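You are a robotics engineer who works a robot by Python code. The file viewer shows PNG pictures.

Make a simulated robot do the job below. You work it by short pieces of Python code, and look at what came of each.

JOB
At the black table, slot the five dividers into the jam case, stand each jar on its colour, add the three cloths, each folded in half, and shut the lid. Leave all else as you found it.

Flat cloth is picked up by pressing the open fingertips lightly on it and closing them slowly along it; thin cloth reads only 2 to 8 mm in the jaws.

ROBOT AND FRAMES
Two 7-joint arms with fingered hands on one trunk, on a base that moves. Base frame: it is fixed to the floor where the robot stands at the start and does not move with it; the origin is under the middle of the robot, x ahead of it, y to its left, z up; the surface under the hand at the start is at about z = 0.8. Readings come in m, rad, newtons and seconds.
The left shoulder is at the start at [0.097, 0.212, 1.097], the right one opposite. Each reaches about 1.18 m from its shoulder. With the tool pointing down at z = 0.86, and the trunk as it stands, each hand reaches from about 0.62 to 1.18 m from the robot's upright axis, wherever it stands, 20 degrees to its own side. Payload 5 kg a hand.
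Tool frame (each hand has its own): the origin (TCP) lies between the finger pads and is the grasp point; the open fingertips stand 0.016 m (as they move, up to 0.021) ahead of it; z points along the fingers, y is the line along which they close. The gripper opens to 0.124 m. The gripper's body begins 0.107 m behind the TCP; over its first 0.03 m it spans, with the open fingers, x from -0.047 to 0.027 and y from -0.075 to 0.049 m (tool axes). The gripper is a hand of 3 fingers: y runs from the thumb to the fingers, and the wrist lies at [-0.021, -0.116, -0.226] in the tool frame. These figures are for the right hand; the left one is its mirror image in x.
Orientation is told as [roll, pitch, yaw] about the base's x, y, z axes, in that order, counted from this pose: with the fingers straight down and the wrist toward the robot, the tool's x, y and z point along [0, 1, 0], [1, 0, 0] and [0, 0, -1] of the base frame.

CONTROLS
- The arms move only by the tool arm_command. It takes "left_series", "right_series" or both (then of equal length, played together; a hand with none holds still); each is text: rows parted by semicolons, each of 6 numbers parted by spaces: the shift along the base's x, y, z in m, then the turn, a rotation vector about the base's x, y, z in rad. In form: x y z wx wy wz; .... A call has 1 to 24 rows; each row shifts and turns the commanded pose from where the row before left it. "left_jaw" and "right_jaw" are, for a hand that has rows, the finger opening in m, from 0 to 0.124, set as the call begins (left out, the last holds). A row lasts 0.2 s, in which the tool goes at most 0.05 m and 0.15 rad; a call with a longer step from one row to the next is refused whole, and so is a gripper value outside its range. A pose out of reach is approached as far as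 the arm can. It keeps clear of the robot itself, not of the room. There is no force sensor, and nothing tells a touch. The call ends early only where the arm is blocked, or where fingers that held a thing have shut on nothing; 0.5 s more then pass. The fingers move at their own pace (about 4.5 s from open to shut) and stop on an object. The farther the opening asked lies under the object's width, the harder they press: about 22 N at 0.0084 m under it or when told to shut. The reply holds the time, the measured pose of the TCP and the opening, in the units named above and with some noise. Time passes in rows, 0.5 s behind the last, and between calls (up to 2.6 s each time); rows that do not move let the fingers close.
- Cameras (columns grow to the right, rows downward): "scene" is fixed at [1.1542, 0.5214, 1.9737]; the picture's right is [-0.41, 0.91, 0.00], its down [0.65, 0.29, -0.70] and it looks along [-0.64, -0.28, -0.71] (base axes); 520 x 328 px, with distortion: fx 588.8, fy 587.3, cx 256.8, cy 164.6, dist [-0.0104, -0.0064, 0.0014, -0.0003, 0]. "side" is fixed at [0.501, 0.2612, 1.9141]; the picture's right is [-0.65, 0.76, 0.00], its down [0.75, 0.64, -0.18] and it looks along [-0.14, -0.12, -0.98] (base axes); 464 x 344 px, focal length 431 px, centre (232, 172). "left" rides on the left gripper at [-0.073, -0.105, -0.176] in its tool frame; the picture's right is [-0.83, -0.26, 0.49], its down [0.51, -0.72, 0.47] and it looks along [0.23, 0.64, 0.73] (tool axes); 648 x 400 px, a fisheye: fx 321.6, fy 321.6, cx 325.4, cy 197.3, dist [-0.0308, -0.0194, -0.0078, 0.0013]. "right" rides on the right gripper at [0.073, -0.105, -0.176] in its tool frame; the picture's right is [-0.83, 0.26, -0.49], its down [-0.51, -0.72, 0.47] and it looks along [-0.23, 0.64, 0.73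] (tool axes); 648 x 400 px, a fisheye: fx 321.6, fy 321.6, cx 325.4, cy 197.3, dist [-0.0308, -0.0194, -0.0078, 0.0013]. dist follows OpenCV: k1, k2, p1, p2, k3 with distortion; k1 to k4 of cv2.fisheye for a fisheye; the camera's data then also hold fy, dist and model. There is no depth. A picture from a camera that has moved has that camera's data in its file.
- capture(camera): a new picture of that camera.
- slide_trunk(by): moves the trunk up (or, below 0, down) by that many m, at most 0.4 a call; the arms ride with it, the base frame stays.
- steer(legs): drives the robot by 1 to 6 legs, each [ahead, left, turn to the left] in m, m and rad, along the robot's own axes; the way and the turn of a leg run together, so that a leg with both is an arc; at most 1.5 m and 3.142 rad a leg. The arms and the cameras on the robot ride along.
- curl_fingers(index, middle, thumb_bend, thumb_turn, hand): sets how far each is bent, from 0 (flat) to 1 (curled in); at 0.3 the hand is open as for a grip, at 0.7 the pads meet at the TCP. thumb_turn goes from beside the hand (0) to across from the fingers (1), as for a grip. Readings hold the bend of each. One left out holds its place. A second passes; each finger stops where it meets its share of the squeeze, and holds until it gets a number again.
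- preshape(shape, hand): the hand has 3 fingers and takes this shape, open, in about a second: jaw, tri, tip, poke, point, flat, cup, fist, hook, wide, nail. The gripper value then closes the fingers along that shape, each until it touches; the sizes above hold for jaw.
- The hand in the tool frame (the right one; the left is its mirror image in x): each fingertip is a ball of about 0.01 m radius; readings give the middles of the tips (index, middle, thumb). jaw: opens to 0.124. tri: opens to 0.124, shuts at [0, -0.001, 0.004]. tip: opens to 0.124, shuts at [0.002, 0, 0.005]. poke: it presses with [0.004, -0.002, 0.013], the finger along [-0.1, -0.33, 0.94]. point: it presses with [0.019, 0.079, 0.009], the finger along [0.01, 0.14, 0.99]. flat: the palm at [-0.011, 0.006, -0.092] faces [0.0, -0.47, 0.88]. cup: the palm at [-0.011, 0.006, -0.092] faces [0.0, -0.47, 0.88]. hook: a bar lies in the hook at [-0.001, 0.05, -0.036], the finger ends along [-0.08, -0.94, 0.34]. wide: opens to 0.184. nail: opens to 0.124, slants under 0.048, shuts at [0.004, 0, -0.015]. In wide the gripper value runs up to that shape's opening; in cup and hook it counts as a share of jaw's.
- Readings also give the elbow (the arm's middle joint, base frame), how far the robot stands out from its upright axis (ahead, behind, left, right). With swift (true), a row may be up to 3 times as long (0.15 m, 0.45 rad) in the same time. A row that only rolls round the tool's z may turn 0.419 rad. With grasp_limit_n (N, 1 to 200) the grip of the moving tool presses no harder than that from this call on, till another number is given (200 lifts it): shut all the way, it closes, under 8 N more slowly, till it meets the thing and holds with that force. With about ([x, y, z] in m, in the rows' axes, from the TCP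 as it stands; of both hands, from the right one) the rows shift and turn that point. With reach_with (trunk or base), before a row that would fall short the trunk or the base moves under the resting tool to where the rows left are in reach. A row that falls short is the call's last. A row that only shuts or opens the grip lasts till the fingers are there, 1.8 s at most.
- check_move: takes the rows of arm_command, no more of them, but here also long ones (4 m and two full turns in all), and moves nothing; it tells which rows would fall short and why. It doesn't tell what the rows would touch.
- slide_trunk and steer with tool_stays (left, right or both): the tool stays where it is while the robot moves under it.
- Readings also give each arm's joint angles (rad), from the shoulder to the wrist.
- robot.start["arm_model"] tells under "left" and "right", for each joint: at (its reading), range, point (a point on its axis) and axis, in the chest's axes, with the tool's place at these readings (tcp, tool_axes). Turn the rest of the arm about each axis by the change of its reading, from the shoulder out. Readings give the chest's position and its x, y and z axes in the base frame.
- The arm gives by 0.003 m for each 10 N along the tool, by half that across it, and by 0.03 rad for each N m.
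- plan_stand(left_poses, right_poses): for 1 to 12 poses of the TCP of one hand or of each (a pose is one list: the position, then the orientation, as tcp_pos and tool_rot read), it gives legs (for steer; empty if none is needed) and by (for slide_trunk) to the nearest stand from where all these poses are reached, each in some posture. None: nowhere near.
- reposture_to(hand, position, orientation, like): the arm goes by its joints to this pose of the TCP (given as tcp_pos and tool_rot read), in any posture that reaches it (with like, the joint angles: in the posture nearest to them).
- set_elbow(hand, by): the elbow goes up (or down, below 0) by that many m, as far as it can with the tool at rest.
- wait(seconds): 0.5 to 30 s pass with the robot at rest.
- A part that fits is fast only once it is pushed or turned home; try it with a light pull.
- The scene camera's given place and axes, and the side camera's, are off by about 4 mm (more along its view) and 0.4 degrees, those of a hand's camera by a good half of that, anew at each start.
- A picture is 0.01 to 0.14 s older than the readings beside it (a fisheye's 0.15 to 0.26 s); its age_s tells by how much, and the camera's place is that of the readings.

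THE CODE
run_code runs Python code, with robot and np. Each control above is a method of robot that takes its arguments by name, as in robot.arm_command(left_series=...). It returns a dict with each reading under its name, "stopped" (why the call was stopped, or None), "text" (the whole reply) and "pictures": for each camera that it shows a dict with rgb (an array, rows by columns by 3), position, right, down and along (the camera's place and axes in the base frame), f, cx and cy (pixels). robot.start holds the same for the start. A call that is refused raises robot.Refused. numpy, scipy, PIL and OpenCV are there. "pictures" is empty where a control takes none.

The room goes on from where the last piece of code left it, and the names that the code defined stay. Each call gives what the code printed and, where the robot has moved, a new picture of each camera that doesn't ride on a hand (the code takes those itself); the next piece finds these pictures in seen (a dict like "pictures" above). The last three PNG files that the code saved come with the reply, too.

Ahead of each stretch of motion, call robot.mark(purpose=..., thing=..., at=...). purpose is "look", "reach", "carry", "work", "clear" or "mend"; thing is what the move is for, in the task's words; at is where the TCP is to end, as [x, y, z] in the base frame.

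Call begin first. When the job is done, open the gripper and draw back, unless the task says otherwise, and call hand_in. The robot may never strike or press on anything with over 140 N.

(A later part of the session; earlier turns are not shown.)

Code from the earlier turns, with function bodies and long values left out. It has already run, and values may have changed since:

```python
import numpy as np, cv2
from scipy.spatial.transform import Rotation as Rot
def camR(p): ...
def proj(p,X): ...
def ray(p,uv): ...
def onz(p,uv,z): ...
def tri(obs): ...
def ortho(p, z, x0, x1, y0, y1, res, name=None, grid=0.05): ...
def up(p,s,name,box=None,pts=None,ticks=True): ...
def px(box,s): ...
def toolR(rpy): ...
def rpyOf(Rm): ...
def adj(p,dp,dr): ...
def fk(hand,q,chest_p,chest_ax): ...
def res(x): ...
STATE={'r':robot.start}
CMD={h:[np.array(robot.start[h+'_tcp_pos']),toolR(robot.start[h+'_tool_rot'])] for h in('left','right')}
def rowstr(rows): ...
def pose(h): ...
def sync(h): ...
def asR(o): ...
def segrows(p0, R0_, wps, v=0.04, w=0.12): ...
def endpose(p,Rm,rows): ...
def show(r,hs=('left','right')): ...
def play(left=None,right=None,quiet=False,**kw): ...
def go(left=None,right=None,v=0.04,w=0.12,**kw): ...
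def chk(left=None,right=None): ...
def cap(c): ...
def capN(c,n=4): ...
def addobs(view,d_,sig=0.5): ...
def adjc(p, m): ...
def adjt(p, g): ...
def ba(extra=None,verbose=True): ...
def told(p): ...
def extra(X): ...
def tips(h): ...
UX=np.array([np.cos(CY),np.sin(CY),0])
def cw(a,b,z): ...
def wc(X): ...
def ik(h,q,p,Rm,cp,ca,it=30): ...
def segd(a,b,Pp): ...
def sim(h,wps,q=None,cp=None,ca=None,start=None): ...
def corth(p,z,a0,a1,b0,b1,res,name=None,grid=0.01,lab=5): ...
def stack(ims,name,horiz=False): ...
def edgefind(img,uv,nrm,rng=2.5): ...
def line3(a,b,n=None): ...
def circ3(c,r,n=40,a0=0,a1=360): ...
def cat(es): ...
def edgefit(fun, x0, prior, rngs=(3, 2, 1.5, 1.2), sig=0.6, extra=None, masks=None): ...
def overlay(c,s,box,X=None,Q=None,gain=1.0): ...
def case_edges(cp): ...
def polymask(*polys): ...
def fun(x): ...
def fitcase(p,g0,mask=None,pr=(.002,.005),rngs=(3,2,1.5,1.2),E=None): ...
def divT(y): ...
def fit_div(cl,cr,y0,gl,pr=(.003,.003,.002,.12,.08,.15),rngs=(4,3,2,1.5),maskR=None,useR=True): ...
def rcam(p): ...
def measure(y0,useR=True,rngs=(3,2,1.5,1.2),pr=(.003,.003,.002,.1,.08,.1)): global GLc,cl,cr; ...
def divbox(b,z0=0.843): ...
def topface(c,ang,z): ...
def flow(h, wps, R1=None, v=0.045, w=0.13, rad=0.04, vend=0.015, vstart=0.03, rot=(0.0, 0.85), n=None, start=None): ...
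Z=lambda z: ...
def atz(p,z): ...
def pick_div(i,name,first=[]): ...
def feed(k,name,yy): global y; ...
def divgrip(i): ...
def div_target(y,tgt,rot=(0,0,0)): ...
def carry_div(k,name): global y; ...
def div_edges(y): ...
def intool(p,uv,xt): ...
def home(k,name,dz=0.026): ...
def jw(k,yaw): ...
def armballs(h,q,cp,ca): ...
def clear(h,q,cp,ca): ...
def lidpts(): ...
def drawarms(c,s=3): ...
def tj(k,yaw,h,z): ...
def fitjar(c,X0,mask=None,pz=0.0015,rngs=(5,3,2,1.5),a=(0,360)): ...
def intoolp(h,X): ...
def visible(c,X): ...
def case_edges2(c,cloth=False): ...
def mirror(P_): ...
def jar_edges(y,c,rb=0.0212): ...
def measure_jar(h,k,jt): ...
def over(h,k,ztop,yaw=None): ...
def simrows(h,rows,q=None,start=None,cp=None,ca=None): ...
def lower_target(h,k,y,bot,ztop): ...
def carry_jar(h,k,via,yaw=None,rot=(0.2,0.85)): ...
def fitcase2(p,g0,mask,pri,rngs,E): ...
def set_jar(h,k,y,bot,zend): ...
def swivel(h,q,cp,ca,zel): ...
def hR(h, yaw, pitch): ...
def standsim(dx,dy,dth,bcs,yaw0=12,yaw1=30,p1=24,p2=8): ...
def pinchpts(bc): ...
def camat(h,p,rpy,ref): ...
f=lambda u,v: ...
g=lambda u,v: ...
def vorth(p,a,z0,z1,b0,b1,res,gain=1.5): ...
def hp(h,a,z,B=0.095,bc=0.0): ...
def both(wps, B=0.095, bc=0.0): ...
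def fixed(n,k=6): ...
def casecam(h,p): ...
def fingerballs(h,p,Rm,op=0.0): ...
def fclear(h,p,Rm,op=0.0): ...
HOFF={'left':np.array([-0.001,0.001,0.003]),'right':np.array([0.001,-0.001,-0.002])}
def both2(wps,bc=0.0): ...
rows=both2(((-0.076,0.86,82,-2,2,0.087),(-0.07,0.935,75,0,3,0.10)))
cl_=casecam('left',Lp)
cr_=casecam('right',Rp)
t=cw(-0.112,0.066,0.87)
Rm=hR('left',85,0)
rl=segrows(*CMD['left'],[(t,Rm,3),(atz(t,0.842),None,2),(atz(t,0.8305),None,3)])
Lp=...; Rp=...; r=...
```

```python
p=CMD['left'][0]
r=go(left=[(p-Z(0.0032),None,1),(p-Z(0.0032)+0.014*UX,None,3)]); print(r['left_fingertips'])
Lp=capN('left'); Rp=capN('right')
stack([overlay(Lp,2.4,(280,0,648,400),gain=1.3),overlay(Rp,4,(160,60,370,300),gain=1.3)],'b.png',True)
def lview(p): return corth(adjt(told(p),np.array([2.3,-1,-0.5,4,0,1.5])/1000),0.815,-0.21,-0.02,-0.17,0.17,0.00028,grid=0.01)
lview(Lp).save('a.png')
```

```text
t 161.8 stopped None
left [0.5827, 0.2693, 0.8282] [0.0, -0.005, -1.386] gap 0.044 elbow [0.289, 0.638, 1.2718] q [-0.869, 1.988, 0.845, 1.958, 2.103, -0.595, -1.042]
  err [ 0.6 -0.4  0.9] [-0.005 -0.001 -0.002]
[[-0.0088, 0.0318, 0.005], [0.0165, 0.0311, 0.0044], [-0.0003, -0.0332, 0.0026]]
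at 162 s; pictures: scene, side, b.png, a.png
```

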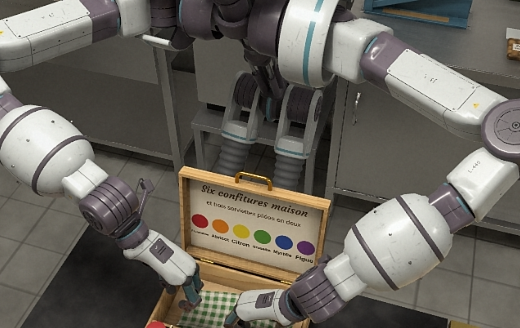

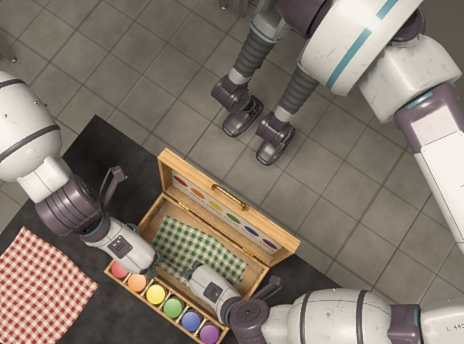

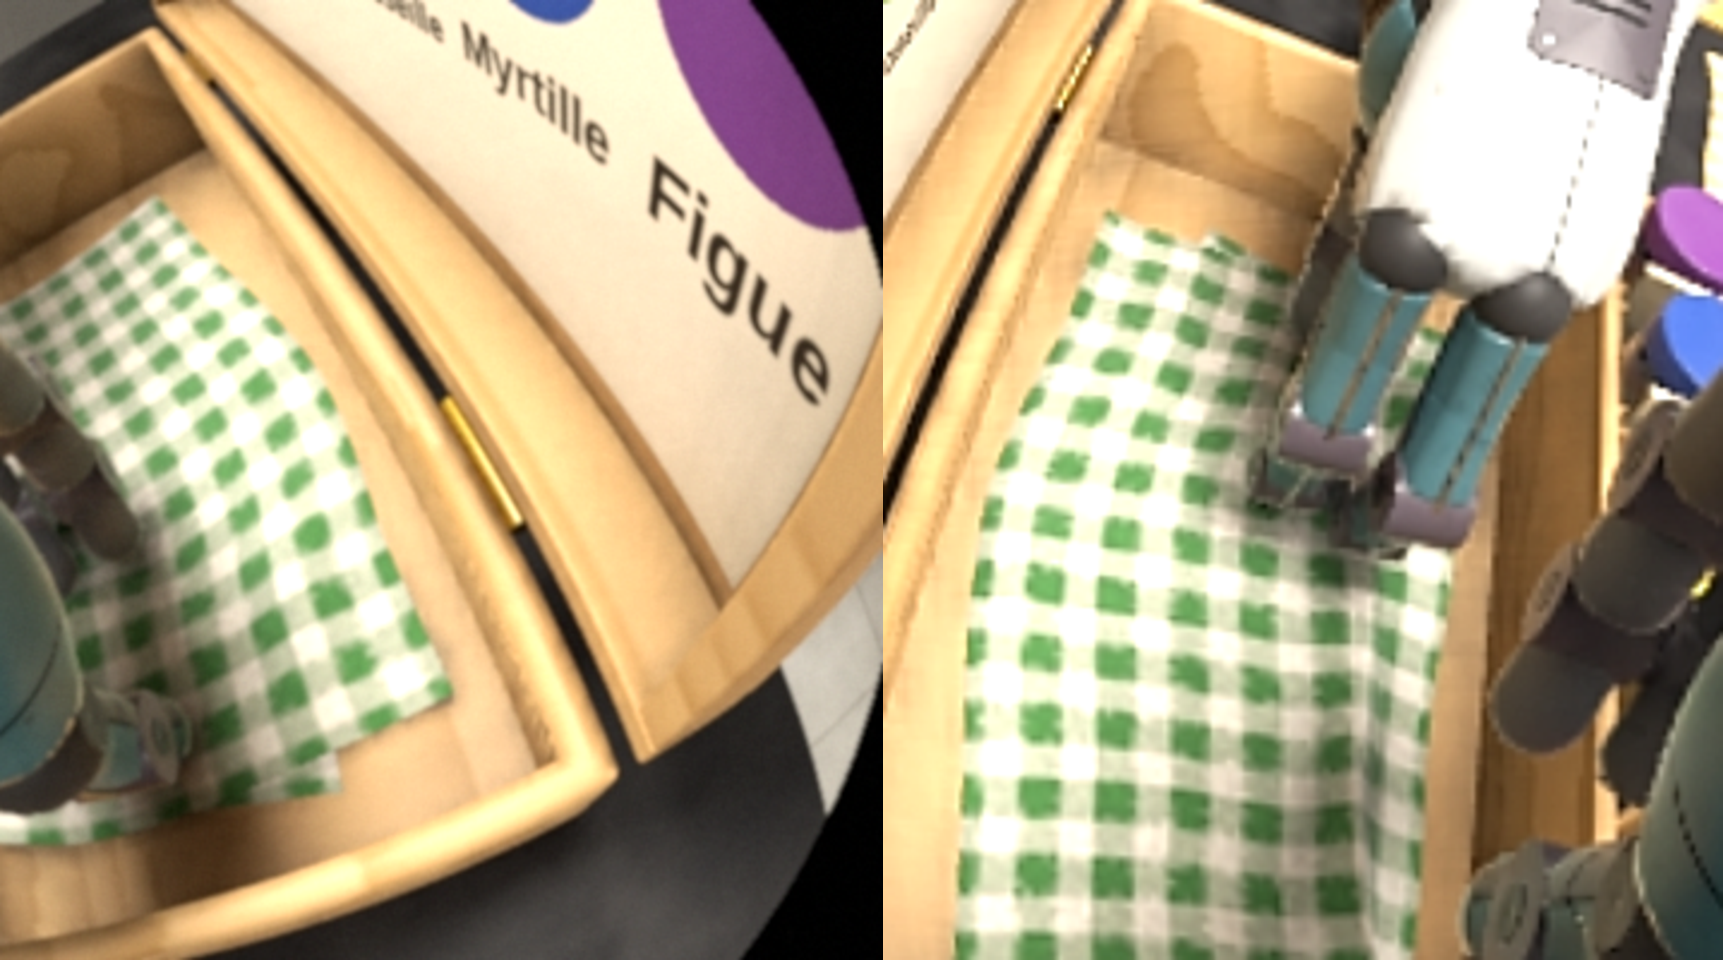

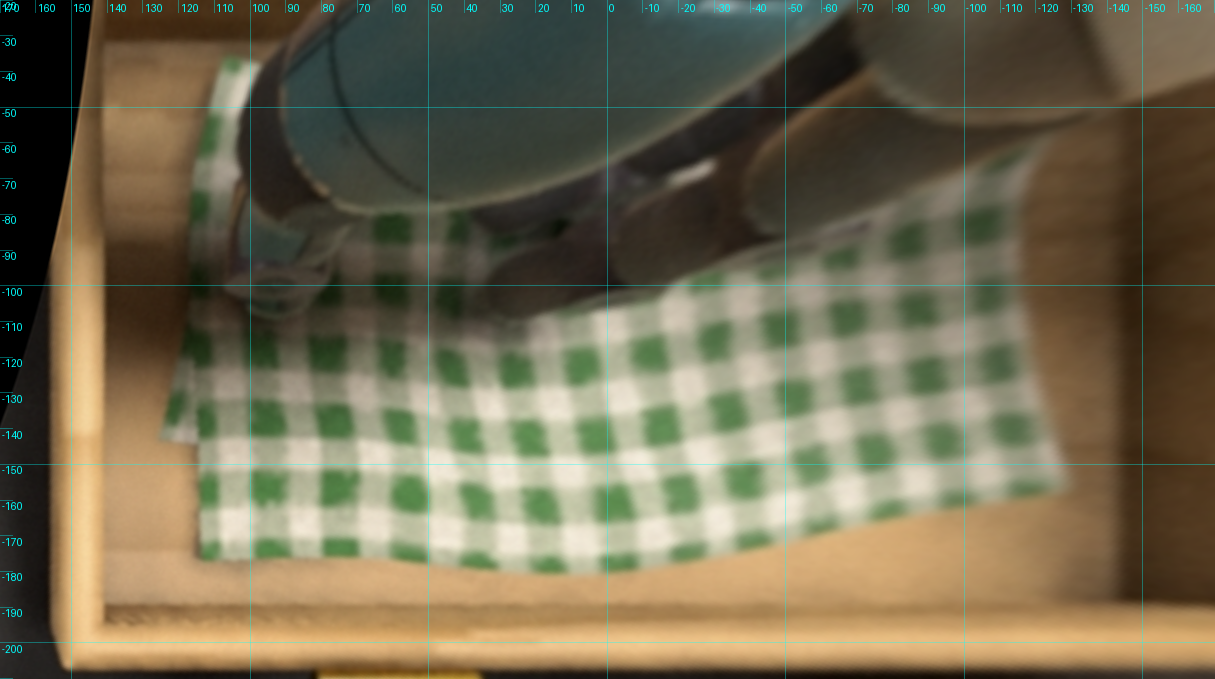

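```python
import inspect
print(HOFF, CMD)
S=capN('scene',4); D=capN('side',4)
stack([overlay(S,2,(0,0,520,328)),overlay(D,2,(0,0,464,344))],'a.png',False)
```

```text
{'left': array([-0.001,  0.001,  0.003]), 'right': array([ 0.001, -0.001, -0.002])} {'left': [array([0.58212945, 0.26974033, 0.8273    ]), array([[ 9.82612797e-01,  1.85666615e-01, -8.08583408e-18],
       [ 1.85666615e-01, -9.82612797e-01, -1.62749499e-16],
       [ 1.00735414e-17, -1.62638568e-16, -1.00000000e+00]])], 'right': [array([0.62757246, 0.10644632, 0.933     ]), array([[-9.86855716e-01,  1.61603821e-01, -3.00931712e-17],
       [ 1.61603821e-01,  9.86855716e-01,  3.10576680e-17],
       [-5.10429322e-17, -2.23162787e-17, -1.00000000e+00]])]}
at 162 s; pictures: a.png
```

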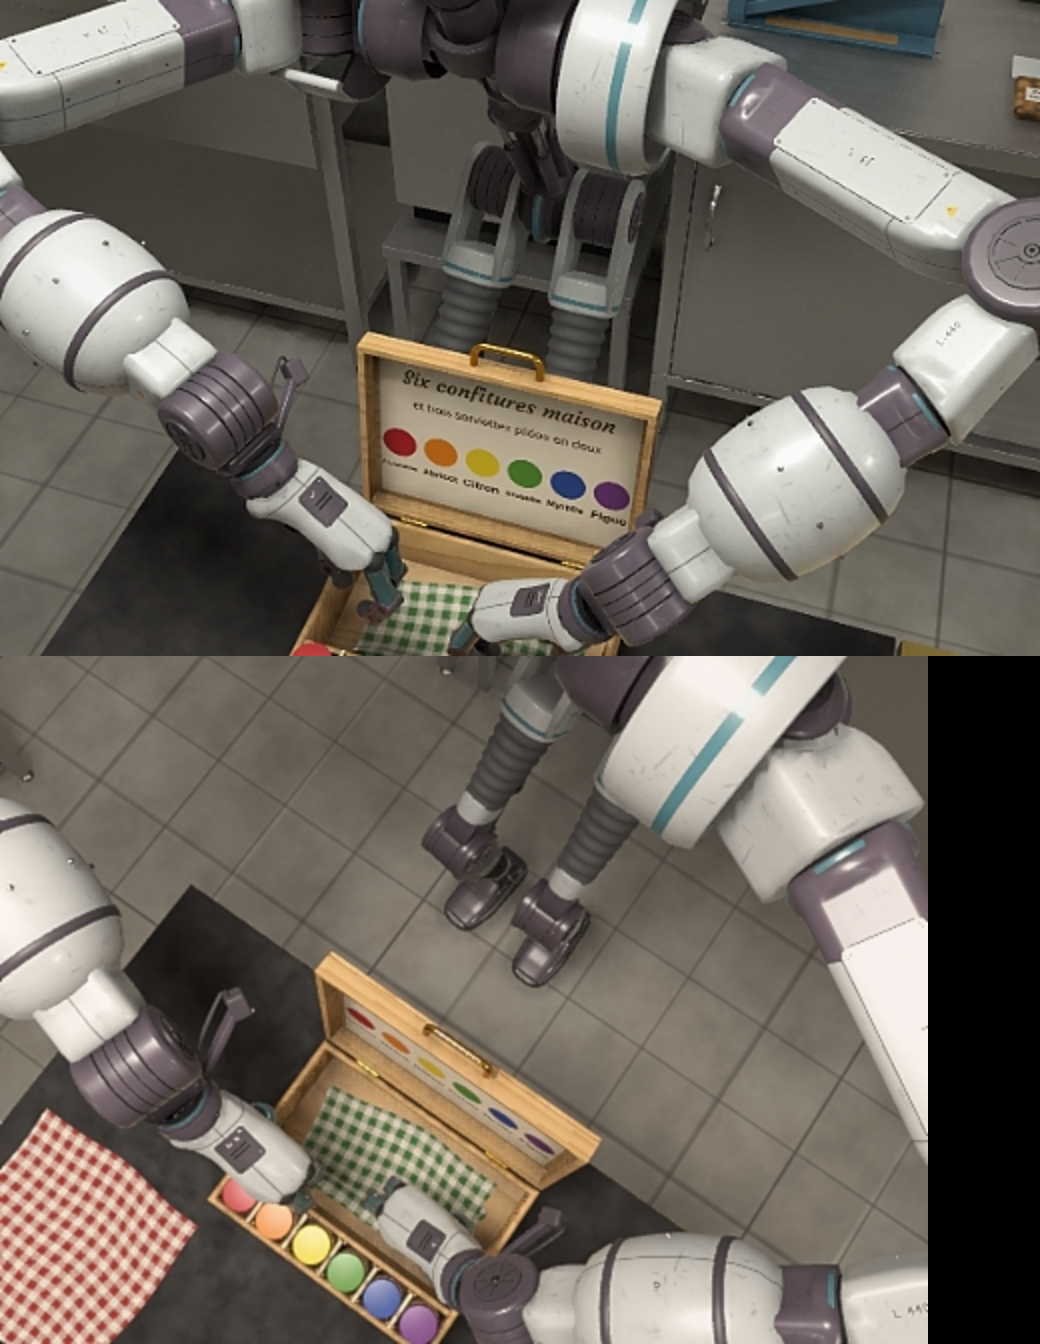

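```python
rows=segrows(*CMD['left'],[(atz(CMD['left'][0],0.862),None,2),(hp('left',-0.07,0.935,0.10),hR('left',75,0),3)])
print(simrows('left',rows)[0])
robot.mark(purpose='clear',thing='green cloth',at=list(map(float,hp('left',-0.07,0.935,0.10))))
r=play(left=rows)
Lp=capN('left',4);Rp=capN('right',4)
stack([overlay(Lp,1.6,(0,0,648,400)),overlay(Rp,1.6,(0,0,648,400))],'b.png')
D=fixed('side',8)
corth(D,0.815,-0.22,0.05,-0.18,0.18,0.0004,'a.png')
```

```text
left 5 rows e0.000 elb [0.24 0.66 1.3 ] q [-0.64  1.88  0.84  1.99  2.05 -0.74 -0.8 ] up 0.239 fore 0.084 wr 0.090 hand 0.082 cam 0.031
0.031403559995666144
t 163.3 stopped None
left [0.6054, 0.3072, 0.9383] [0.002, -0.005, -1.211] gap 0.044 elbow [0.235, 0.659, 1.3] q [-0.63, 1.881, 0.833, 1.993, 2.059, -0.731, -0.806]
  err [-0.1 -0.   0.3] [-0.004 -0.004 -0.001]
at 163 s; pictures: scene, side, b.png, a.png
```

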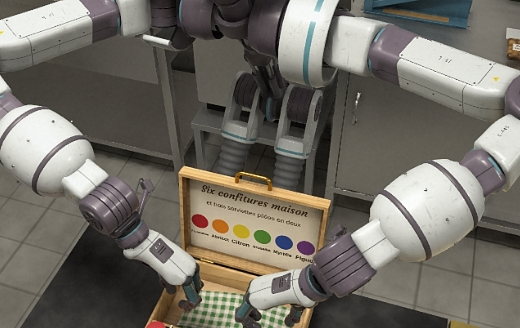

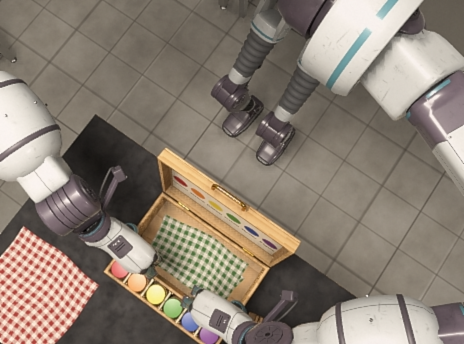

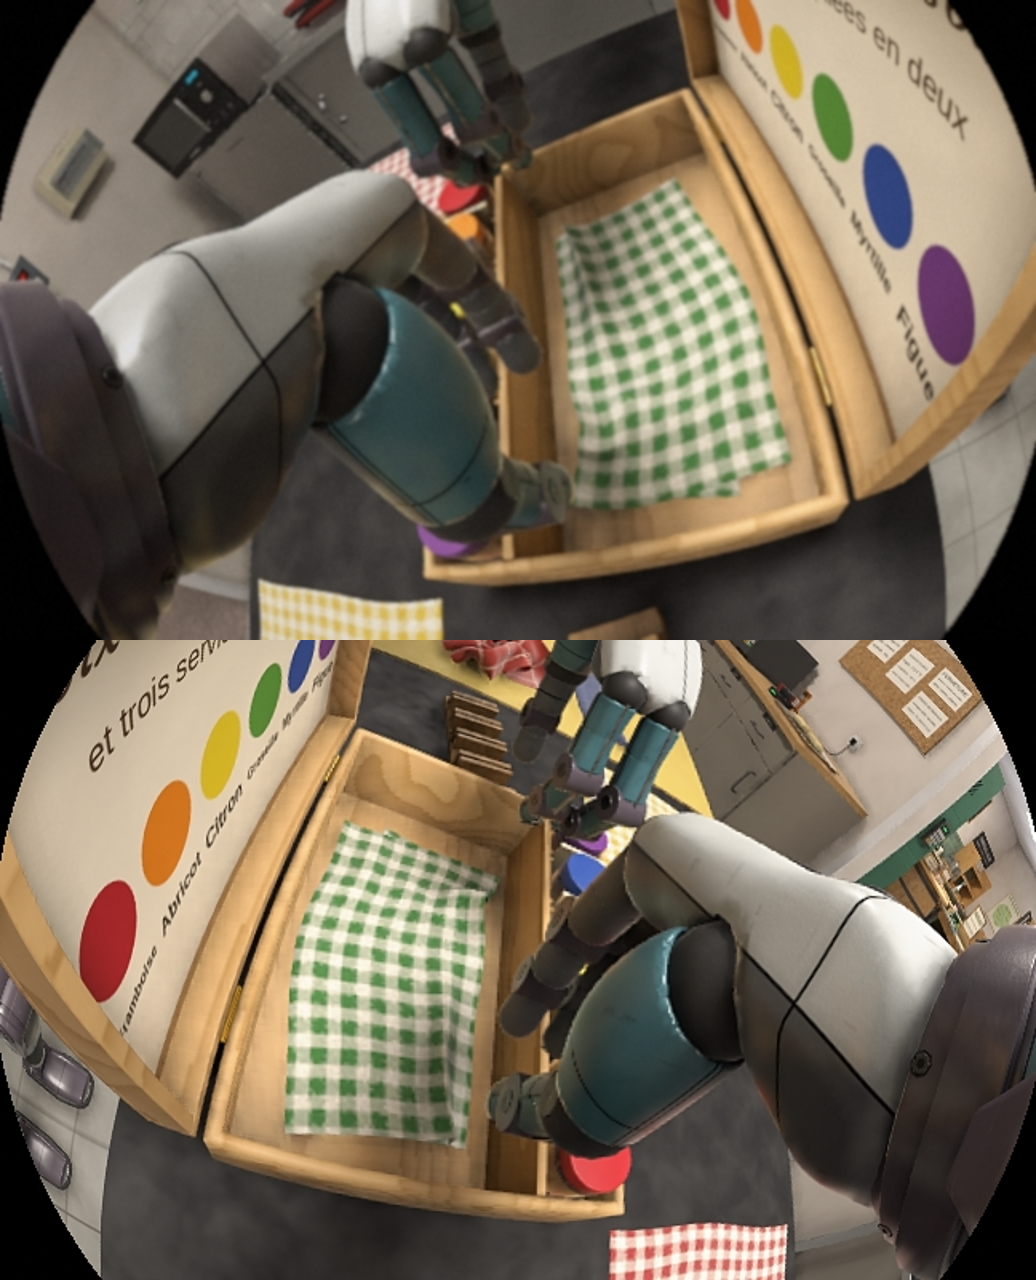

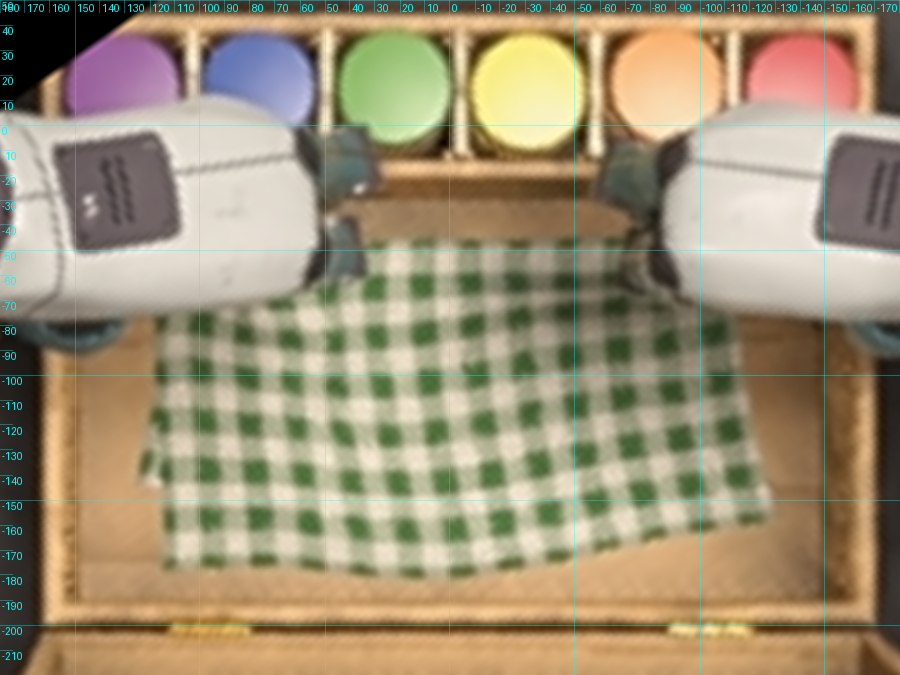

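```python
r=STATE['r']; cp=np.array(r['chest position']); ca=np.array(r['chest axes'])
print(cp, [ (k,v) for k,v in r.items() if 'base' in k or 'stand' in k or 'robot' in k])
import io,contextlib
def quiet(f,*a,**k):
    s=io.StringIO()
    with contextlib.redirect_stdout(s): o=f(*a,**k)
    return o,s.getvalue()
LAY1=[(0.105,1.045,12,5,1),(-0.04,1.045,22,16,4),(-0.10,1.035,25,21,2),(-0.14,1.01,25,25,2),(-0.155,0.985,25,26,2),(-0.157,0.945,25,27,3),(-0.158,0.915,25,27,3),(-0.135,0.908,25,21,2),(-0.112,0.898,23,14,2)]
LAY2=((-0.098,0.880,45,8,3,0.093),(-0.085,0.858,67,2,3,0.09),(-0.074,0.843,82,-2,2,0.087),(-0.07,0.935,75,0,3,0.10))
def standsim2(dx,dy,dth,bc,yaw0=7,dz=0):
    print('stand',dx,dy,dth)
    Rz=Rot.from_rotvec([0,0,dth]).as_matrix(); cp2=Rz@np.array(cp)+[dx,dy,dz]; ca2=(Rz@np.array(ca).T).T
    for h in('left','right'):
        q=r[h+'_joint angles']; t,Rm,_,_=fk(h,q,cp2,ca2); stt=(t,Rm)
        for nm,w in(('pick',[(atz(stt[0],1.0),None),(hp(h,0.2,0.95,0.097,bc),hR(h,yaw0,0)),(hp(h,0.2,0.815,0.097,bc),None)]),
                    ('lift',[(hp(h,0.2,1.045,0.095,bc),None),(hp(h,0.12,1.045,0.095,0),hR(h,12,4))]),
                    ('lay ',[(hp(h,a,z),hR(h,yw,pt),n) for a,z,yw,pt,n in LAY1]),
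                    ('end ',[(hp(h,a,z,B),hR(h,yw,pt),n) for a,z,yw,pt,n,B in LAY2[:3]])):
            rows=segrows(*stt,w); print(' ',nm,end=' '); _,q=simrows(h,rows,q,stt,cp2,ca2); stt=endpose(*stt,rows)
for st in((0,-0.08,0),(0,-0.12,0),(0.04,-0.12,0),(0,0,-0.15),(0.03,-0.06,-0.08)): standsim2(*st,-0.286)
print([ (j['range']) for j in robot.start['arm_model']['left']['joints']] if 'joints' in robot.start['arm_model']['left'] else robot.start['arm_model']['left'])
```

```text
[5.2800e-02 2.0000e-04 1.2529e+00] [('robot x, y, heading', [0.0006, -0.0071, 0.002]), ('stands out', [0.69, 0.26, 0.75, 0.5])]
stand 0 -0.08 0
  pick left 16 rows e0.027 elb [0.48 0.38 1.23] q [-1.09  2.53  1.13  1.49  0.92 -0.76  1.27] up 0.069 fore 0.093 wr 0.124 hand 0.117 cam 0.063
  lift left 14 rows e0.015 elb [0.3  0.55 1.29] q [-0.88  2.01  1.35  1.68  1.41 -1.02  0.5 ] up 0.070 fore 0.097 wr 0.243 hand 0.293 cam 0.270
  lay  left 21 rows e0.000 elb [0.16 0.6  1.24] q [-1.    1.69  1.22  2.13  1.36 -0.94  0.45] up 0.214 fore 0.041 wr 0.034 hand 0.029 cam 0.032
  end  left 8 rows e0.000 elb [0.21 0.59 1.23] q [-1.11  1.81  1.21  1.85  2.07 -0.81 -1.15] up 0.236 fore 0.044 wr 0.036 hand 0.062 cam 0.021
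  pick right 16 rows e0.000 elb [ 0.52 -0.46  1.23] q [ 2.05  0.43 -2.07  1.29  1.13 -0.64  1.01] up 0.400 fore 0.184 wr 0.156 hand 0.128 cam 0.119
  lift right 14 rows e0.000 elb [ 0.53 -0.31  1.37] q [ 2.33  0.11 -1.92  1.39  1.41 -0.98  1.09] up 0.358 fore 0.245 wr 0.253 hand 0.293 cam 0.270
  lay  right 21 rows e0.000 elb [ 0.54 -0.37  1.32] q [ 2.23  0.22 -2.01  1.91  1.2  -0.92  1.38] up 0.362 fore 0.053 wr 0.029 hand 0.031 cam 0.034
  end  right 8 rows e0.000 elb [ 0.54 -0.37  1.28] q [ 2.16  0.24 -2.11  1.71  1.71 -0.4  -0.18] up 0.365 fore 0.056 wr 0.032 hand 0.063 cam 0.021
stand 0 -0.12 0
  pick left 16 rows e0.000 elb [0.48 0.34 1.22] q [-1.12  2.54  1.16  1.42  0.97 -0.77  1.17] up 0.053 fore 0.078 wr 0.120 hand 0.113 cam 0.060
  lift left 14 rows e0.000 elb [0.29 0.52 1.3 ] q [-0.78  1.98  1.23  1.64  1.48 -0.97  0.42] up 0.071 fore 0.099 wr 0.253 hand 0.293 cam 0.270
  lay  left 21 rows e0.000 elb [0.14 0.57 1.24] q [-0.87  1.64  1.09  2.08  1.42 -0.92  0.33] up 0.218 fore 0.037 wr 0.036 hand 0.029 cam 0.032
  end  left 8 rows e0.000 elb [0.2  0.55 1.24] q [-1.02  1.78  1.1   1.79  2.16 -0.84 -1.26] up 0.238 fore 0.039 wr 0.038 hand 0.062 cam 0.021
  pick right 16 rows e0.000 elb [ 0.53 -0.47  1.23] q [ 2.05  0.36 -2.07  1.26  1.12 -0.66  1.05] up 0.422 fore 0.208 wr 0.176 hand 0.135 cam 0.151
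  lift right 14 rows e0.000 elb [ 0.53 -0.31  1.36] q [ 2.32  0.03 -1.91  1.31  1.42 -1.    1.09] up 0.369 fore 0.245 wr 0.253 hand 0.293 cam 0.270
  lay  right 21 rows e0.000 elb [ 0.54 -0.37  1.32] q [ 2.23  0.14 -1.99  1.84  1.22 -0.93  1.4 ] up 0.374 fore 0.053 wr 0.029 hand 0.031 cam 0.034
  end  right 8 rows e0.000 elb [ 0.55 -0.38  1.27] q [ 2.14  0.17 -2.07  1.66  1.69 -0.43 -0.14] up 0.380 fore 0.056 wr 0.032 hand 0.063 cam 0.021
stand 0.04 -0.12 0
  pick left 16 rows e0.000 elb [0.52 0.34 1.27] q [-0.99  2.53  0.95  1.56  0.93 -0.72  1.37] up 0.094 fore 0.096 wr 0.154 hand 0.152 cam 0.094
  lift left 14 rows e0.000 elb [0.29 0.53 1.33] q [-0.54  1.95  0.93  1.75  1.51 -0.9   0.47] up 0.109 fore 0.157 wr 0.252 hand 0.293 cam 0.270
  lay  left 21 rows e0.000 elb [0.14 0.57 1.23] q [-0.55  1.55  0.78  2.16  1.38 -0.96  0.34] up 0.222 fore 0.036 wr 0.036 hand 0.029 cam 0.032
  end  left 8 rows e0.000 elb [0.22 0.56 1.26] q [-0.7   1.74  0.74  1.89  2.17 -0.78 -1.28] up 0.227 fore 0.038 wr 0.038 hand 0.062 cam 0.021
  pick right 16 rows e0.000 elb [ 0.56 -0.5   1.24] q [ 2.06  0.42 -2.06  1.41  1.   -0.71  1.17] up 0.421 fore 0.236 wr 0.209 hand 0.173 cam 0.172
  lift right 14 rows e0.000 elb [ 0.57 -0.33  1.37] q [ 2.33  0.06 -1.89  1.43  1.37 -1.03  1.19] up 0.375 fore 0.256 wr 0.252 hand 0.293 cam 0.270
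  lay  right 21 rows e0.000 elb [ 0.58 -0.37  1.31] q [ 2.22  0.14 -1.97  1.93  1.16 -0.98  1.49] up 0.378 fore 0.053 wr 0.029 hand 0.031 cam 0.034
  end  right 8 rows e0.000 elb [ 0.58 -0.36  1.32] q [ 2.25  0.11 -2.21  1.76  1.59 -0.29  0.09] up 0.375 fore 0.056 wr 0.033 hand 0.063 cam 0.021
stand 0 0 -0.15
  pick left 18 rows e0.000 elb [0.54 0.38 1.24] q [-1.07  2.53  1.08  1.49  0.92 -0.85  1.4 ] up 0.089 fore 0.129 wr 0.170 hand 0.160 cam 0.109
  lift left 14 rows e0.000 elb [0.34 0.61 1.31] q [-0.65  1.89  1.1   1.83  1.35 -1.02  0.7 ] up 0.104 fore 0.150 wr 0.252 hand 0.293 cam 0.270
  lay  left 21 rows e0.000 elb [0.21 0.67 1.24] q [-0.74  1.58  0.95  2.27  1.22 -0.98  0.67] up 0.214 fore 0.046 wr 0.032 hand 0.029 cam 0.032
  end  left 8 rows e0.000 elb [0.26 0.65 1.24] q [-0.84  1.69  0.9   2.    1.96 -0.68 -0.96] up 0.227 fore 0.049 wr 0.033 hand 0.062 cam 0.021
  pick right 15 rows e0.000 elb [ 0.48 -0.41  1.23] q [ 2.04  0.33 -2.06  1.18  1.28 -0.57  0.77] up 0.360 fore 0.185 wr 0.161 hand 0.138 cam 0.116
  lift right 14 rows e0.000 elb [ 0.49 -0.29  1.38] q [ 2.35  0.06 -1.93  1.4   1.46 -0.92  0.99] up 0.336 fore 0.236 wr 0.254 hand 0.293 cam 0.270
  lay  right 21 rows e0.000 elb [ 0.49 -0.36  1.33] q [ 2.26  0.21 -2.03  1.93  1.23 -0.85  1.27] up 0.341 fore 0.053 wr 0.028 hand 0.031 cam 0.034
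  end  right 8 rows e0.000 elb [ 0.49 -0.37  1.26] q [ 2.1   0.25 -2.02  1.71  1.8  -0.5  -0.4 ] up 0.344 fore 0.056 wr 0.032 hand 0.063 cam 0.021
stand 0.03 -0.06 -0.08
  pick left 17 rows e0.000 elb [0.55 0.36 1.27] q [-0.98  2.54  0.93  1.56  0.91 -0.76  1.46] up 0.098 fore 0.119 wr 0.174 hand 0.169 cam 0.113
  lift left 14 rows e0.000 elb [0.32 0.57 1.33] q [-0.49  1.91  0.9   1.83  1.43 -0.94  0.61] up 0.113 fore 0.175 wr 0.252 hand 0.293 cam 0.270
  lay  left 21 rows e0.000 elb [0.17 0.62 1.22] q [-0.51  1.52  0.74  2.25  1.29 -0.99  0.5 ] up 0.217 fore 0.041 wr 0.034 hand 0.029 cam 0.032
  end  left 8 rows e0.000 elb [0.24 0.61 1.26] q [-0.62  1.69  0.66  1.98  2.07 -0.72 -1.12] up 0.222 fore 0.045 wr 0.035 hand 0.062 cam 0.021
  pick right 16 rows e0.000 elb [ 0.52 -0.46  1.23] q [ 2.05  0.39 -2.06  1.34  1.09 -0.64  1.03] up 0.392 fore 0.221 wr 0.197 hand 0.168 cam 0.153
  lift right 14 rows e0.000 elb [ 0.54 -0.31  1.38] q [ 2.34  0.07 -1.91  1.45  1.4  -0.98  1.12] up 0.355 fore 0.249 wr 0.253 hand 0.293 cam 0.270
  lay  right 21 rows e0.000 elb [ 0.55 -0.36  1.32] q [ 2.23  0.17 -2.    1.96  1.17 -0.93  1.41] up 0.358 fore 0.053 wr 0.029 hand 0.031 cam 0.034
  end  right 8 rows e0.000 elb [ 0.55 -0.36  1.31] q [ 2.21  0.16 -2.16  1.77  1.71 -0.34 -0.14] up 0.357 fore 0.056 wr 0.032 hand 0.063 cam 0.021
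{'at': [-0.37001, 1.2877, 1.84307, 2.26771, 1.71566, -1.71828, 0.42621], 'range': [[-1.15192, 2.96706], [-0.40143, 2.56563], [-2.56563, 2.56563], [0.03491, 2.51327], [-2.86234, 2.86234], [-2.00713, 2.00713], [-3.00197, 3.00197]], 'point': [[0.02, 0.1279, 0.0], [0.02, 0.2117, 0.0], [0.0055, 0.3495, -0.0374], [-0.0253, 0.6807, -0.0901], [-0.0079, 0.6555, 0.0524], [0.0308, 0.5323, 0.3235], [0.0833, 0.5326, 0.3072]], 'axis': [[0.0, -1.0, 0.0], [0.9323, 0.0, -0.3617], [0.101, -0.9602, 0.2604], [0.9914, 0.0751, -0.1076], [-0.1291, 0.41, -0.9029], [-0.1197, -0.9103, -0.3963], [-0.9547, -0.0039, 0.2974]], 'slides': [False, False, False, False, False, False, False], 'tcp': [0.2565, 0.512, 0.2079], 'tool_axes': [[-0.0036, 1.0, 0.0017], [0.8121, 0.0019, 0.5835], [0.5835, 0.0035, -0.8121]]}
at 163 s; pictures: none, as the robot has not moved
```

```python
for st in((0.03,-0.14,-0.1),(0.03,-0.2,0),(0.02,-0.08,-0.2),(0.04,-0.10,-0.15)): standsim2(*st,-0.286)
pp=pinchpts(-0.286)
def rpy(Rm):
    return Rot.from_matrix(Rm@toolR([0,0,0]).T).as_euler('xyz')
print(robot.plan_stand(left_poses=[list(atz(pp['left'],0.815))+list(rpy(hR('left',7,0))), list(hp('left',-0.158,0.915))+list(rpy(hR('left',25,27)))],
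   right_poses=[list(atz(pp['right'],0.815))+list(rpy(hR('right',7,0))), list(hp('right',-0.158,0.915))+list(rpy(hR('right',25,27)))]))
```

```text
stand 0.03 -0.14 -0.1
  pick left 17 rows e0.000 elb [0.53 0.31 1.31] q [-0.86  2.45  0.73  1.59  0.93 -0.61  1.48] up 0.114 fore 0.102 wr 0.172 hand 0.165 cam 0.111
  lift left 14 rows e0.000 elb [0.28 0.5  1.34] q [-0.23  1.85  0.59  1.74  1.55 -0.87  0.41] up 0.130 fore 0.179 wr 0.252 hand 0.293 cam 0.270
  lay  left 21 rows e0.000 elb [0.11 0.52 1.09] q [-0.09  1.18  0.55  2.15  1.3  -1.29  0.18] up 0.222 fore 0.015 wr 0.038 hand 0.029 cam 0.032
  end  left 8 rows e0.000 elb [0.16 0.52 1.09] q [ 0.18  1.24  0.18  1.87  1.8  -1.21 -1.14] up 0.211 fore 0.019 wr 0.040 hand 0.062 cam 0.021
  pick right 16 rows e0.000 elb [ 0.54 -0.48  1.23] q [ 2.05  0.23 -2.06  1.28  1.09 -0.68  1.1 ] up 0.436 fore 0.283 wr 0.252 hand 0.205 cam 0.227
  lift right 14 rows e0.000 elb [ 0.54 -0.32  1.36] q [ 2.32 -0.11 -1.88  1.28  1.43 -1.01  1.11] up 0.377 fore 0.246 wr 0.253 hand 0.293 cam 0.270
  lay  right 21 rows e0.000 elb [ 0.55 -0.37  1.32] q [ 2.23 -0.01 -1.97  1.81  1.23 -0.93  1.42] up 0.382 fore 0.053 wr 0.029 hand 0.031 cam 0.034
  end  right 8 rows e0.000 elb [ 0.56 -0.38  1.28] q [ 2.14  0.02 -2.07  1.64  1.67 -0.42 -0.09] up 0.388 fore 0.056 wr 0.032 hand 0.063 cam 0.021
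stand 0.03 -0.2 0
  pick left 16 rows e0.000 elb [0.5  0.27 1.32] q [-0.85  2.54  0.69  1.52  1.01 -0.51  1.38] up 0.123 fore 0.080 wr 0.139 hand 0.135 cam 0.079
  lift left 14 rows e0.000 elb [0.27 0.44 1.37] q [-0.33  1.98  0.62  1.61  1.74 -0.77  0.23] up 0.144 fore 0.170 wr 0.252 hand 0.293 cam 0.270
  lay  left 21 rows e0.000 elb [0.09 0.49 1.17] q [-0.09  1.4   0.44  2.02  1.45 -1.1   0.09] up 0.247 fore 0.019 wr 0.040 hand 0.029 cam 0.032
  end  left 8 rows e0.000 elb [0.21 0.48 1.29] q [-0.39  1.79  0.35  1.73  2.43 -0.83 -1.56] up 0.236 fore 0.022 wr 0.042 hand 0.062 cam 0.021
  pick right 16 rows e0.000 elb [ 0.57 -0.51  1.23] q [ 2.05  0.27 -2.07  1.3   1.04 -0.73  1.21] up 0.467 fore 0.284 wr 0.249 hand 0.197 cam 0.234
  lift right 14 rows e0.000 elb [ 0.56 -0.33  1.36] q [ 2.3  -0.11 -1.88  1.22  1.41 -1.05  1.14] up 0.386 fore 0.249 wr 0.253 hand 0.293 cam 0.270
  lay  right 21 rows e0.000 elb [ 0.57 -0.37  1.31] q [ 2.21 -0.02 -1.96  1.75  1.23 -0.97  1.46] up 0.393 fore 0.053 wr 0.029 hand 0.031 cam 0.034
  end  right 8 rows e0.000 elb [ 0.58 -0.39  1.27] q [ 2.14  0.01 -2.07  1.59  1.61 -0.42  0.03] up 0.406 fore 0.056 wr 0.033 hand 0.063 cam 0.021
stand 0.02 -0.08 -0.2
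  pick left 18 rows e0.000 elb [0.55 0.34 1.31] q [-0.86  2.41  0.74  1.62  0.9  -0.68  1.55] up 0.109 fore 0.123 wr 0.191 hand 0.180 cam 0.131
  lift left 14 rows e0.000 elb [0.3  0.56 1.3 ] q [-0.16  1.73  0.61  1.83  1.42 -0.99  0.54] up 0.125 fore 0.178 wr 0.252 hand 0.293 cam 0.270
  lay  left 21 rows e0.000 elb [0.13 0.56 1.06] q [-0.13  1.09  0.63  2.24  1.22 -1.36  0.28] up 0.195 fore 0.018 wr 0.037 hand 0.029 cam 0.032
  end  left 8 rows e0.000 elb [0.17 0.56 1.06] q [ 0.02  1.15  0.38  1.96  1.7  -1.21 -1.02] up 0.202 fore 0.024 wr 0.038 hand 0.062 cam 0.021
  pick right 15 rows e0.000 elb [ 0.5  -0.45  1.23] q [ 2.04  0.17 -2.07  1.19  1.2  -0.62  0.93] up 0.404 fore 0.273 wr 0.243 hand 0.200 cam 0.214
  lift right 14 rows e0.000 elb [ 0.51 -0.3   1.37] q [ 2.33 -0.13 -1.89  1.29  1.47 -0.96  1.03] up 0.359 fore 0.239 wr 0.253 hand 0.293 cam 0.270
  lay  right 21 rows e0.000 elb [ 0.52 -0.36  1.33] q [ 2.25 -0.01 -1.99  1.83  1.25 -0.88  1.34] up 0.364 fore 0.053 wr 0.029 hand 0.031 cam 0.034
  end  right 8 rows e0.000 elb [ 0.52 -0.38  1.26] q [ 2.1   0.04 -2.02  1.64  1.74 -0.48 -0.27] up 0.371 fore 0.056 wr 0.032 hand 0.063 cam 0.021
stand 0.04 -0.1 -0.15
  pick left 18 rows e0.000 elb [0.55 0.34 1.31] q [-0.86  2.42  0.76  1.65  0.87 -0.69  1.55] up 0.107 fore 0.122 wr 0.197 hand 0.189 cam 0.137
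  lift left 14 rows e0.000 elb [0.3  0.55 1.31] q [-0.18  1.76  0.62  1.84  1.44 -0.96  0.51] up 0.123 fore 0.178 wr 0.252 hand 0.293 cam 0.270
  lay  left 21 rows e0.000 elb [0.12 0.54 1.07] q [-0.13  1.11  0.62  2.24  1.24 -1.34  0.25] up 0.197 fore 0.017 wr 0.037 hand 0.029 cam 0.032
  end  left 8 rows e0.000 elb [0.17 0.55 1.07] q [ 0.03  1.18  0.34  1.96  1.73 -1.21 -1.05] up 0.200 fore 0.022 wr 0.039 hand 0.062 cam 0.021
  pick right 15 rows e0.000 elb [ 0.53 -0.47  1.23] q [ 2.05  0.24 -2.06  1.3   1.09 -0.66  1.06] up 0.416 fore 0.280 wr 0.252 hand 0.210 cam 0.219
  lift right 14 rows e0.000 elb [ 0.54 -0.31  1.37] q [ 2.33 -0.09 -1.88  1.36  1.42 -0.99  1.11] up 0.368 fore 0.247 wr 0.253 hand 0.293 cam 0.270
  lay  right 21 rows e0.000 elb [ 0.55 -0.36  1.32] q [ 2.23  0.01 -1.98  1.88  1.21 -0.92  1.42] up 0.372 fore 0.053 wr 0.029 hand 0.031 cam 0.034
  end  right 8 rows e0.000 elb [ 0.55 -0.37  1.29] q [ 2.17  0.03 -2.1   1.69  1.7  -0.38 -0.12] up 0.374 fore 0.056 wr 0.032 hand 0.063 cam 0.021
{'stopped': None, 'text': 'legs: []\nby: -0.2', 'legs': [], 'by': -0.2, 'pictures': {}}
at 163 s; pictures: scene, side
```

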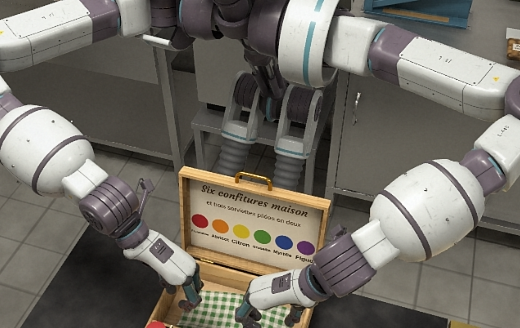

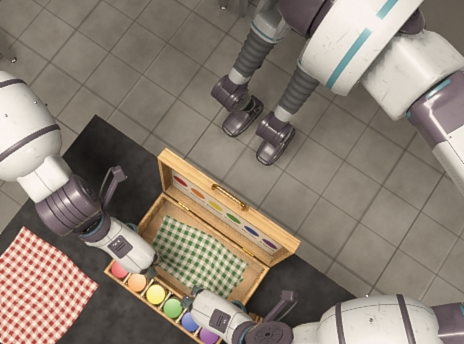

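```python
def standT(st):
    Rz=Rot.from_rotvec([0,0,st[2]]).as_matrix(); return Rz,np.array([st[0],st[1],0.])
def chain(stR,stL,yaw0=7,verbose=True):
    print('CHAIN',stR,stL)
    RzR,tR=standT(stR); RzL,tL=standT(stL)
    for h in('left','right'):
        q=r[h+'_joint angles']; stt=tuple(CMD[h])
        def run(nm,w,Rz,t):
            nonlocal q,stt
            rows=segrows(*stt,w); print(' ',nm,end=' '); _,q=simrows(h,rows,q,stt,Rz@cp+t,(Rz@ca.T).T); stt=endpose(*stt,rows)
        I=np.eye(3); z3=np.zeros(3)
        tp=hp(h,0.2,0.95,0.097,-0.286); tRm=hR(h,yaw0,0)
        run('pre ',[(hp(h,-0.02,0.975,0.1),hR(h,60,0)),(RzR.T@(tp-tR),RzR.T@tRm)],I,z3)
        stt=(RzR@stt[0]+tR,RzR@stt[1])
        run('pick',[(hp(h,0.2,0.815,0.097,-0.286),None)],RzR,tR)
        run('lift',[(hp(h,0.2,1.05,0.095,-0.286),None)],RzR,tR)
        stt=(RzL@RzR.T@(stt[0]-tR)+tL,RzL@RzR.T@stt[1]); print('   after steer',np.round(wc(stt[0]),3))
        for k in range(2):
            run('lay ',[(hp(h,a,z),hR(h,yw,pt)) for a,z,yw,pt,n in LAY1[:1]]+[(hp(h,a,z),hR(h,yw,pt),n) for a,z,yw,pt,n in LAY1[1:]],RzL,tL)
            run('end ',[(hp(h,a,z,B),hR(h,yw,pt),n) for a,z,yw,pt,n,B in LAY2],RzL,tL)
            if k==0:
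                run('pick',[(hp(h,-0.02,0.975,0.1,0.03),hR(h,60,0)),(hp(h,0.2,0.95,0.097,0.292),tRm),(hp(h,0.2,0.815,0.097,0.292),None)],RzL,tL)
                run('lift',[(hp(h,0.2,1.05,0.095,0.292),None)],RzL,tL)
chain((0.03,-0.10,-0.10),(0.05,0.15,0))
chain((0.04,-0.14,-0.05),(0.05,0.13,0.05))
```

```text
CHAIN (0.03, -0.1, -0.1) (0.05, 0.15, 0)
  pre  left 12 rows e0.000 elb [0.43 0.49 1.39] q [-0.65  2.48  0.74  1.67  1.17 -0.72  1.34] up 0.213 fore 0.140 wr 0.133 hand 0.134 cam 0.073
  pick left 4 rows e0.000 elb [0.54 0.32 1.31] q [-0.86  2.52  0.74  1.59  0.92 -0.64  1.53] up 0.112 fore 0.181 wr 0.245 hand 0.310 cam 0.297
  lift left 6 rows e0.000 elb [0.48 0.35 1.44] q [-0.5   2.47  0.76  1.68  1.37 -0.79  1.18] up 0.130 fore 0.191 wr 0.252 hand 0.317 cam 0.304
   after steer [0.234 0.145 1.053]
  lay  left 24 rows e0.000 elb [0.41 0.72 1.38] q [-0.59  2.25  0.69  2.38  0.99 -0.8   1.4 ] up 0.242 fore 0.053 wr 0.029 hand 0.029 cam 0.032
  end  left 11 rows e0.000 elb [0.41 0.63 1.52] q [-0.26  2.53  0.23  2.22  0.35  0.13  1.31] up 0.235 fore 0.056 wr 0.032 hand 0.062 cam 0.021
  pick left 16 rows e0.004 elb [0.48 0.64 1.41] q [-0.58  2.52  0.04  1.57 -0.42 -0.1   2.91] up 0.230 fore 0.153 wr 0.140 hand 0.135 cam 0.076
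  lift left 6 rows e0.010 elb [0.38 0.64 1.54] q [-0.15  2.54 -0.05  1.65 -0.42  0.21  2.94] up 0.237 fore 0.323 wr 0.356 hand 0.400 cam 0.336
  lay  left 28 rows e0.109 elb [0.41 0.63 1.51] q [-0.27  2.54  0.08  2.32 -0.49 -0.15  2.94] up 0.255 fore 0.104 wr 0.085 hand 0.035 cam 0.048
  end  left 11 rows e0.000 elb [0.41 0.63 1.51] q [-0.27  2.52  0.24  2.22  0.26  0.12  1.4 ] up 0.236 fore 0.056 wr 0.037 hand 0.062 cam 0.021
  pre  right 10 rows e0.000 elb [ 0.53 -0.35  1.3 ] q [ 2.2   0.35 -1.98  1.4   1.25 -0.79  0.95] up 0.329 fore 0.149 wr 0.126 hand 0.135 cam 0.073
  pick right 4 rows e0.000 elb [ 0.53 -0.48  1.23] q [ 2.04  0.31 -2.04  1.31  1.08 -0.68  1.05] up 0.415 fore 0.357 wr 0.341 hand 0.392 cam 0.328
  lift right 6 rows e0.000 elb [ 0.51 -0.5   1.35] q [ 2.31  0.37 -1.93  1.41  1.38 -0.88  0.87] up 0.422 fore 0.361 wr 0.346 hand 0.398 cam 0.334
   after steer [ 0.255 -0.046  1.048]
  lay  right 24 rows e0.000 elb [ 0.49 -0.37  1.3 ] q [ 2.25  0.76 -2.08  2.27  1.07 -0.92  1.22] up 0.236 fore 0.053 wr 0.028 hand 0.031 cam 0.034
  end  right 11 rows e0.000 elb [ 0.47 -0.37  1.36] q [ 2.42  0.76 -2.23  2.11  1.84 -0.47 -0.34] up 0.260 fore 0.056 wr 0.031 hand 0.063 cam 0.021
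  pick right 16 rows e0.000 elb [0.59 0.05 1.28] q [ 2.16 -0.17 -2.27  1.19  1.2  -0.74  1.51] up 0.115 fore 0.147 wr 0.124 hand 0.135 cam 0.072
  lift right 6 rows e0.000 elb [0.56 0.01 1.41] q [ 2.44 -0.08 -2.09  1.29  1.48 -0.9   1.28] up 0.135 fore 0.187 wr 0.253 hand 0.318 cam 0.306
  lay  right 28 rows e0.000 elb [ 0.49 -0.33  1.38] q [ 2.44  0.65 -2.3   2.27  1.06 -0.76  1.34] up 0.213 fore 0.053 wr 0.029 hand 0.031 cam 0.034
  end  right 11 rows e0.000 elb [ 0.47 -0.36  1.38] q [ 2.48  0.72 -2.32  2.11  1.92 -0.4  -0.39] up 0.260 fore 0.056 wr 0.032 hand 0.063 cam 0.021
CHAIN (0.04, -0.14, -0.05) (0.05, 0.13, 0.05)
  pre  left 12 rows e0.000 elb [0.43 0.49 1.39] q [-0.64  2.48  0.74  1.68  1.19 -0.69  1.29] up 0.214 fore 0.140 wr 0.133 hand 0.134 cam 0.073
  pick left 4 rows e0.000 elb [0.53 0.31 1.31] q [-0.86  2.51  0.74  1.59  0.93 -0.61  1.49] up 0.114 fore 0.170 wr 0.245 hand 0.310 cam 0.297
  lift left 6 rows e0.000 elb [0.47 0.33 1.44] q [-0.5   2.47  0.75  1.68  1.39 -0.75  1.13] up 0.131 fore 0.185 wr 0.252 hand 0.317 cam 0.304
   after steer [0.222 0.165 1.053]
  lay  left 24 rows e0.000 elb [0.39 0.71 1.38] q [-0.58  2.27  0.69  2.36  1.02 -0.76  1.34] up 0.248 fore 0.053 wr 0.029 hand 0.029 cam 0.032
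  end  left 11 rows e0.000 elb [0.4  0.62 1.51] q [-0.29  2.53  0.27  2.19  0.16  0.16  1.48] up 0.240 fore 0.056 wr 0.031 hand 0.062 cam 0.021
  pick left 16 rows e0.006 elb [0.46 0.64 1.4 ] q [-0.62  2.53  0.1   1.52 -0.44 -0.06  2.9 ] up 0.229 fore 0.153 wr 0.143 hand 0.135 cam 0.076
  lift left 6 rows e0.008 elb [0.37 0.63 1.53] q [-0.2   2.54  0.02  1.6  -0.48  0.25  2.96] up 0.239 fore 0.317 wr 0.357 hand 0.400 cam 0.336
  lay  left 28 rows e0.108 elb [0.39 0.63 1.51] q [-0.29  2.54  0.12  2.28 -0.55 -0.1   2.96] up 0.262 fore 0.104 wr 0.085 hand 0.035 cam 0.048
  end  left 11 rows e0.070 elb [0.4  0.62 1.51] q [-0.29  2.54  0.26  2.19  0.17  0.16  1.47] up 0.240 fore 0.070 wr 0.056 hand 0.071 cam 0.021
  pre  right 11 rows e0.000 elb [ 0.52 -0.35  1.31] q [ 2.21  0.37 -1.98  1.45  1.2  -0.83  1.05] up 0.333 fore 0.149 wr 0.126 hand 0.135 cam 0.073
  pick right 4 rows e0.000 elb [ 0.56 -0.5   1.23] q [ 2.04  0.32 -2.04  1.36  1.02 -0.72  1.15] up 0.437 fore 0.364 wr 0.342 hand 0.392 cam 0.328
  lift right 6 rows e0.000 elb [ 0.53 -0.52  1.36] q [ 2.32  0.38 -1.93  1.46  1.34 -0.91  0.96] up 0.442 fore 0.370 wr 0.347 hand 0.398 cam 0.334
   after steer [ 0.243 -0.026  1.048]
  lay  right 24 rows e0.000 elb [ 0.51 -0.37  1.3 ] q [ 2.24  0.77 -2.07  2.29  1.05 -0.95  1.27] up 0.237 fore 0.053 wr 0.028 hand 0.031 cam 0.034
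  end  right 11 rows e0.000 elb [ 0.49 -0.37  1.37] q [ 2.46  0.77 -2.29  2.13  1.8  -0.43 -0.26] up 0.261 fore 0.056 wr 0.032 hand 0.063 cam 0.021
  pick right 16 rows e0.000 elb [0.59 0.04 1.27] q [ 2.15 -0.15 -2.26  1.18  1.19 -0.76  1.53] up 0.115 fore 0.147 wr 0.123 hand 0.135 cam 0.072
  lift right 6 rows e0.000 elb [0.57 0.   1.41] q [ 2.43 -0.06 -2.09  1.29  1.47 -0.93  1.3 ] up 0.134 fore 0.189 wr 0.253 hand 0.318 cam 0.306
  lay  right 28 rows e0.000 elb [ 0.51 -0.34  1.37] q [ 2.43  0.67 -2.3   2.29  1.04 -0.79  1.39] up 0.212 fore 0.053 wr 0.029 hand 0.031 cam 0.034
  end  right 11 rows e0.000 elb [ 0.49 -0.35  1.4 ] q [ 2.54  0.71 -2.4   2.13  1.9  -0.34 -0.32] up 0.261 fore 0.056 wr 0.032 hand 0.063 cam 0.021
at 163 s; pictures: none, as the robot has not moved
```

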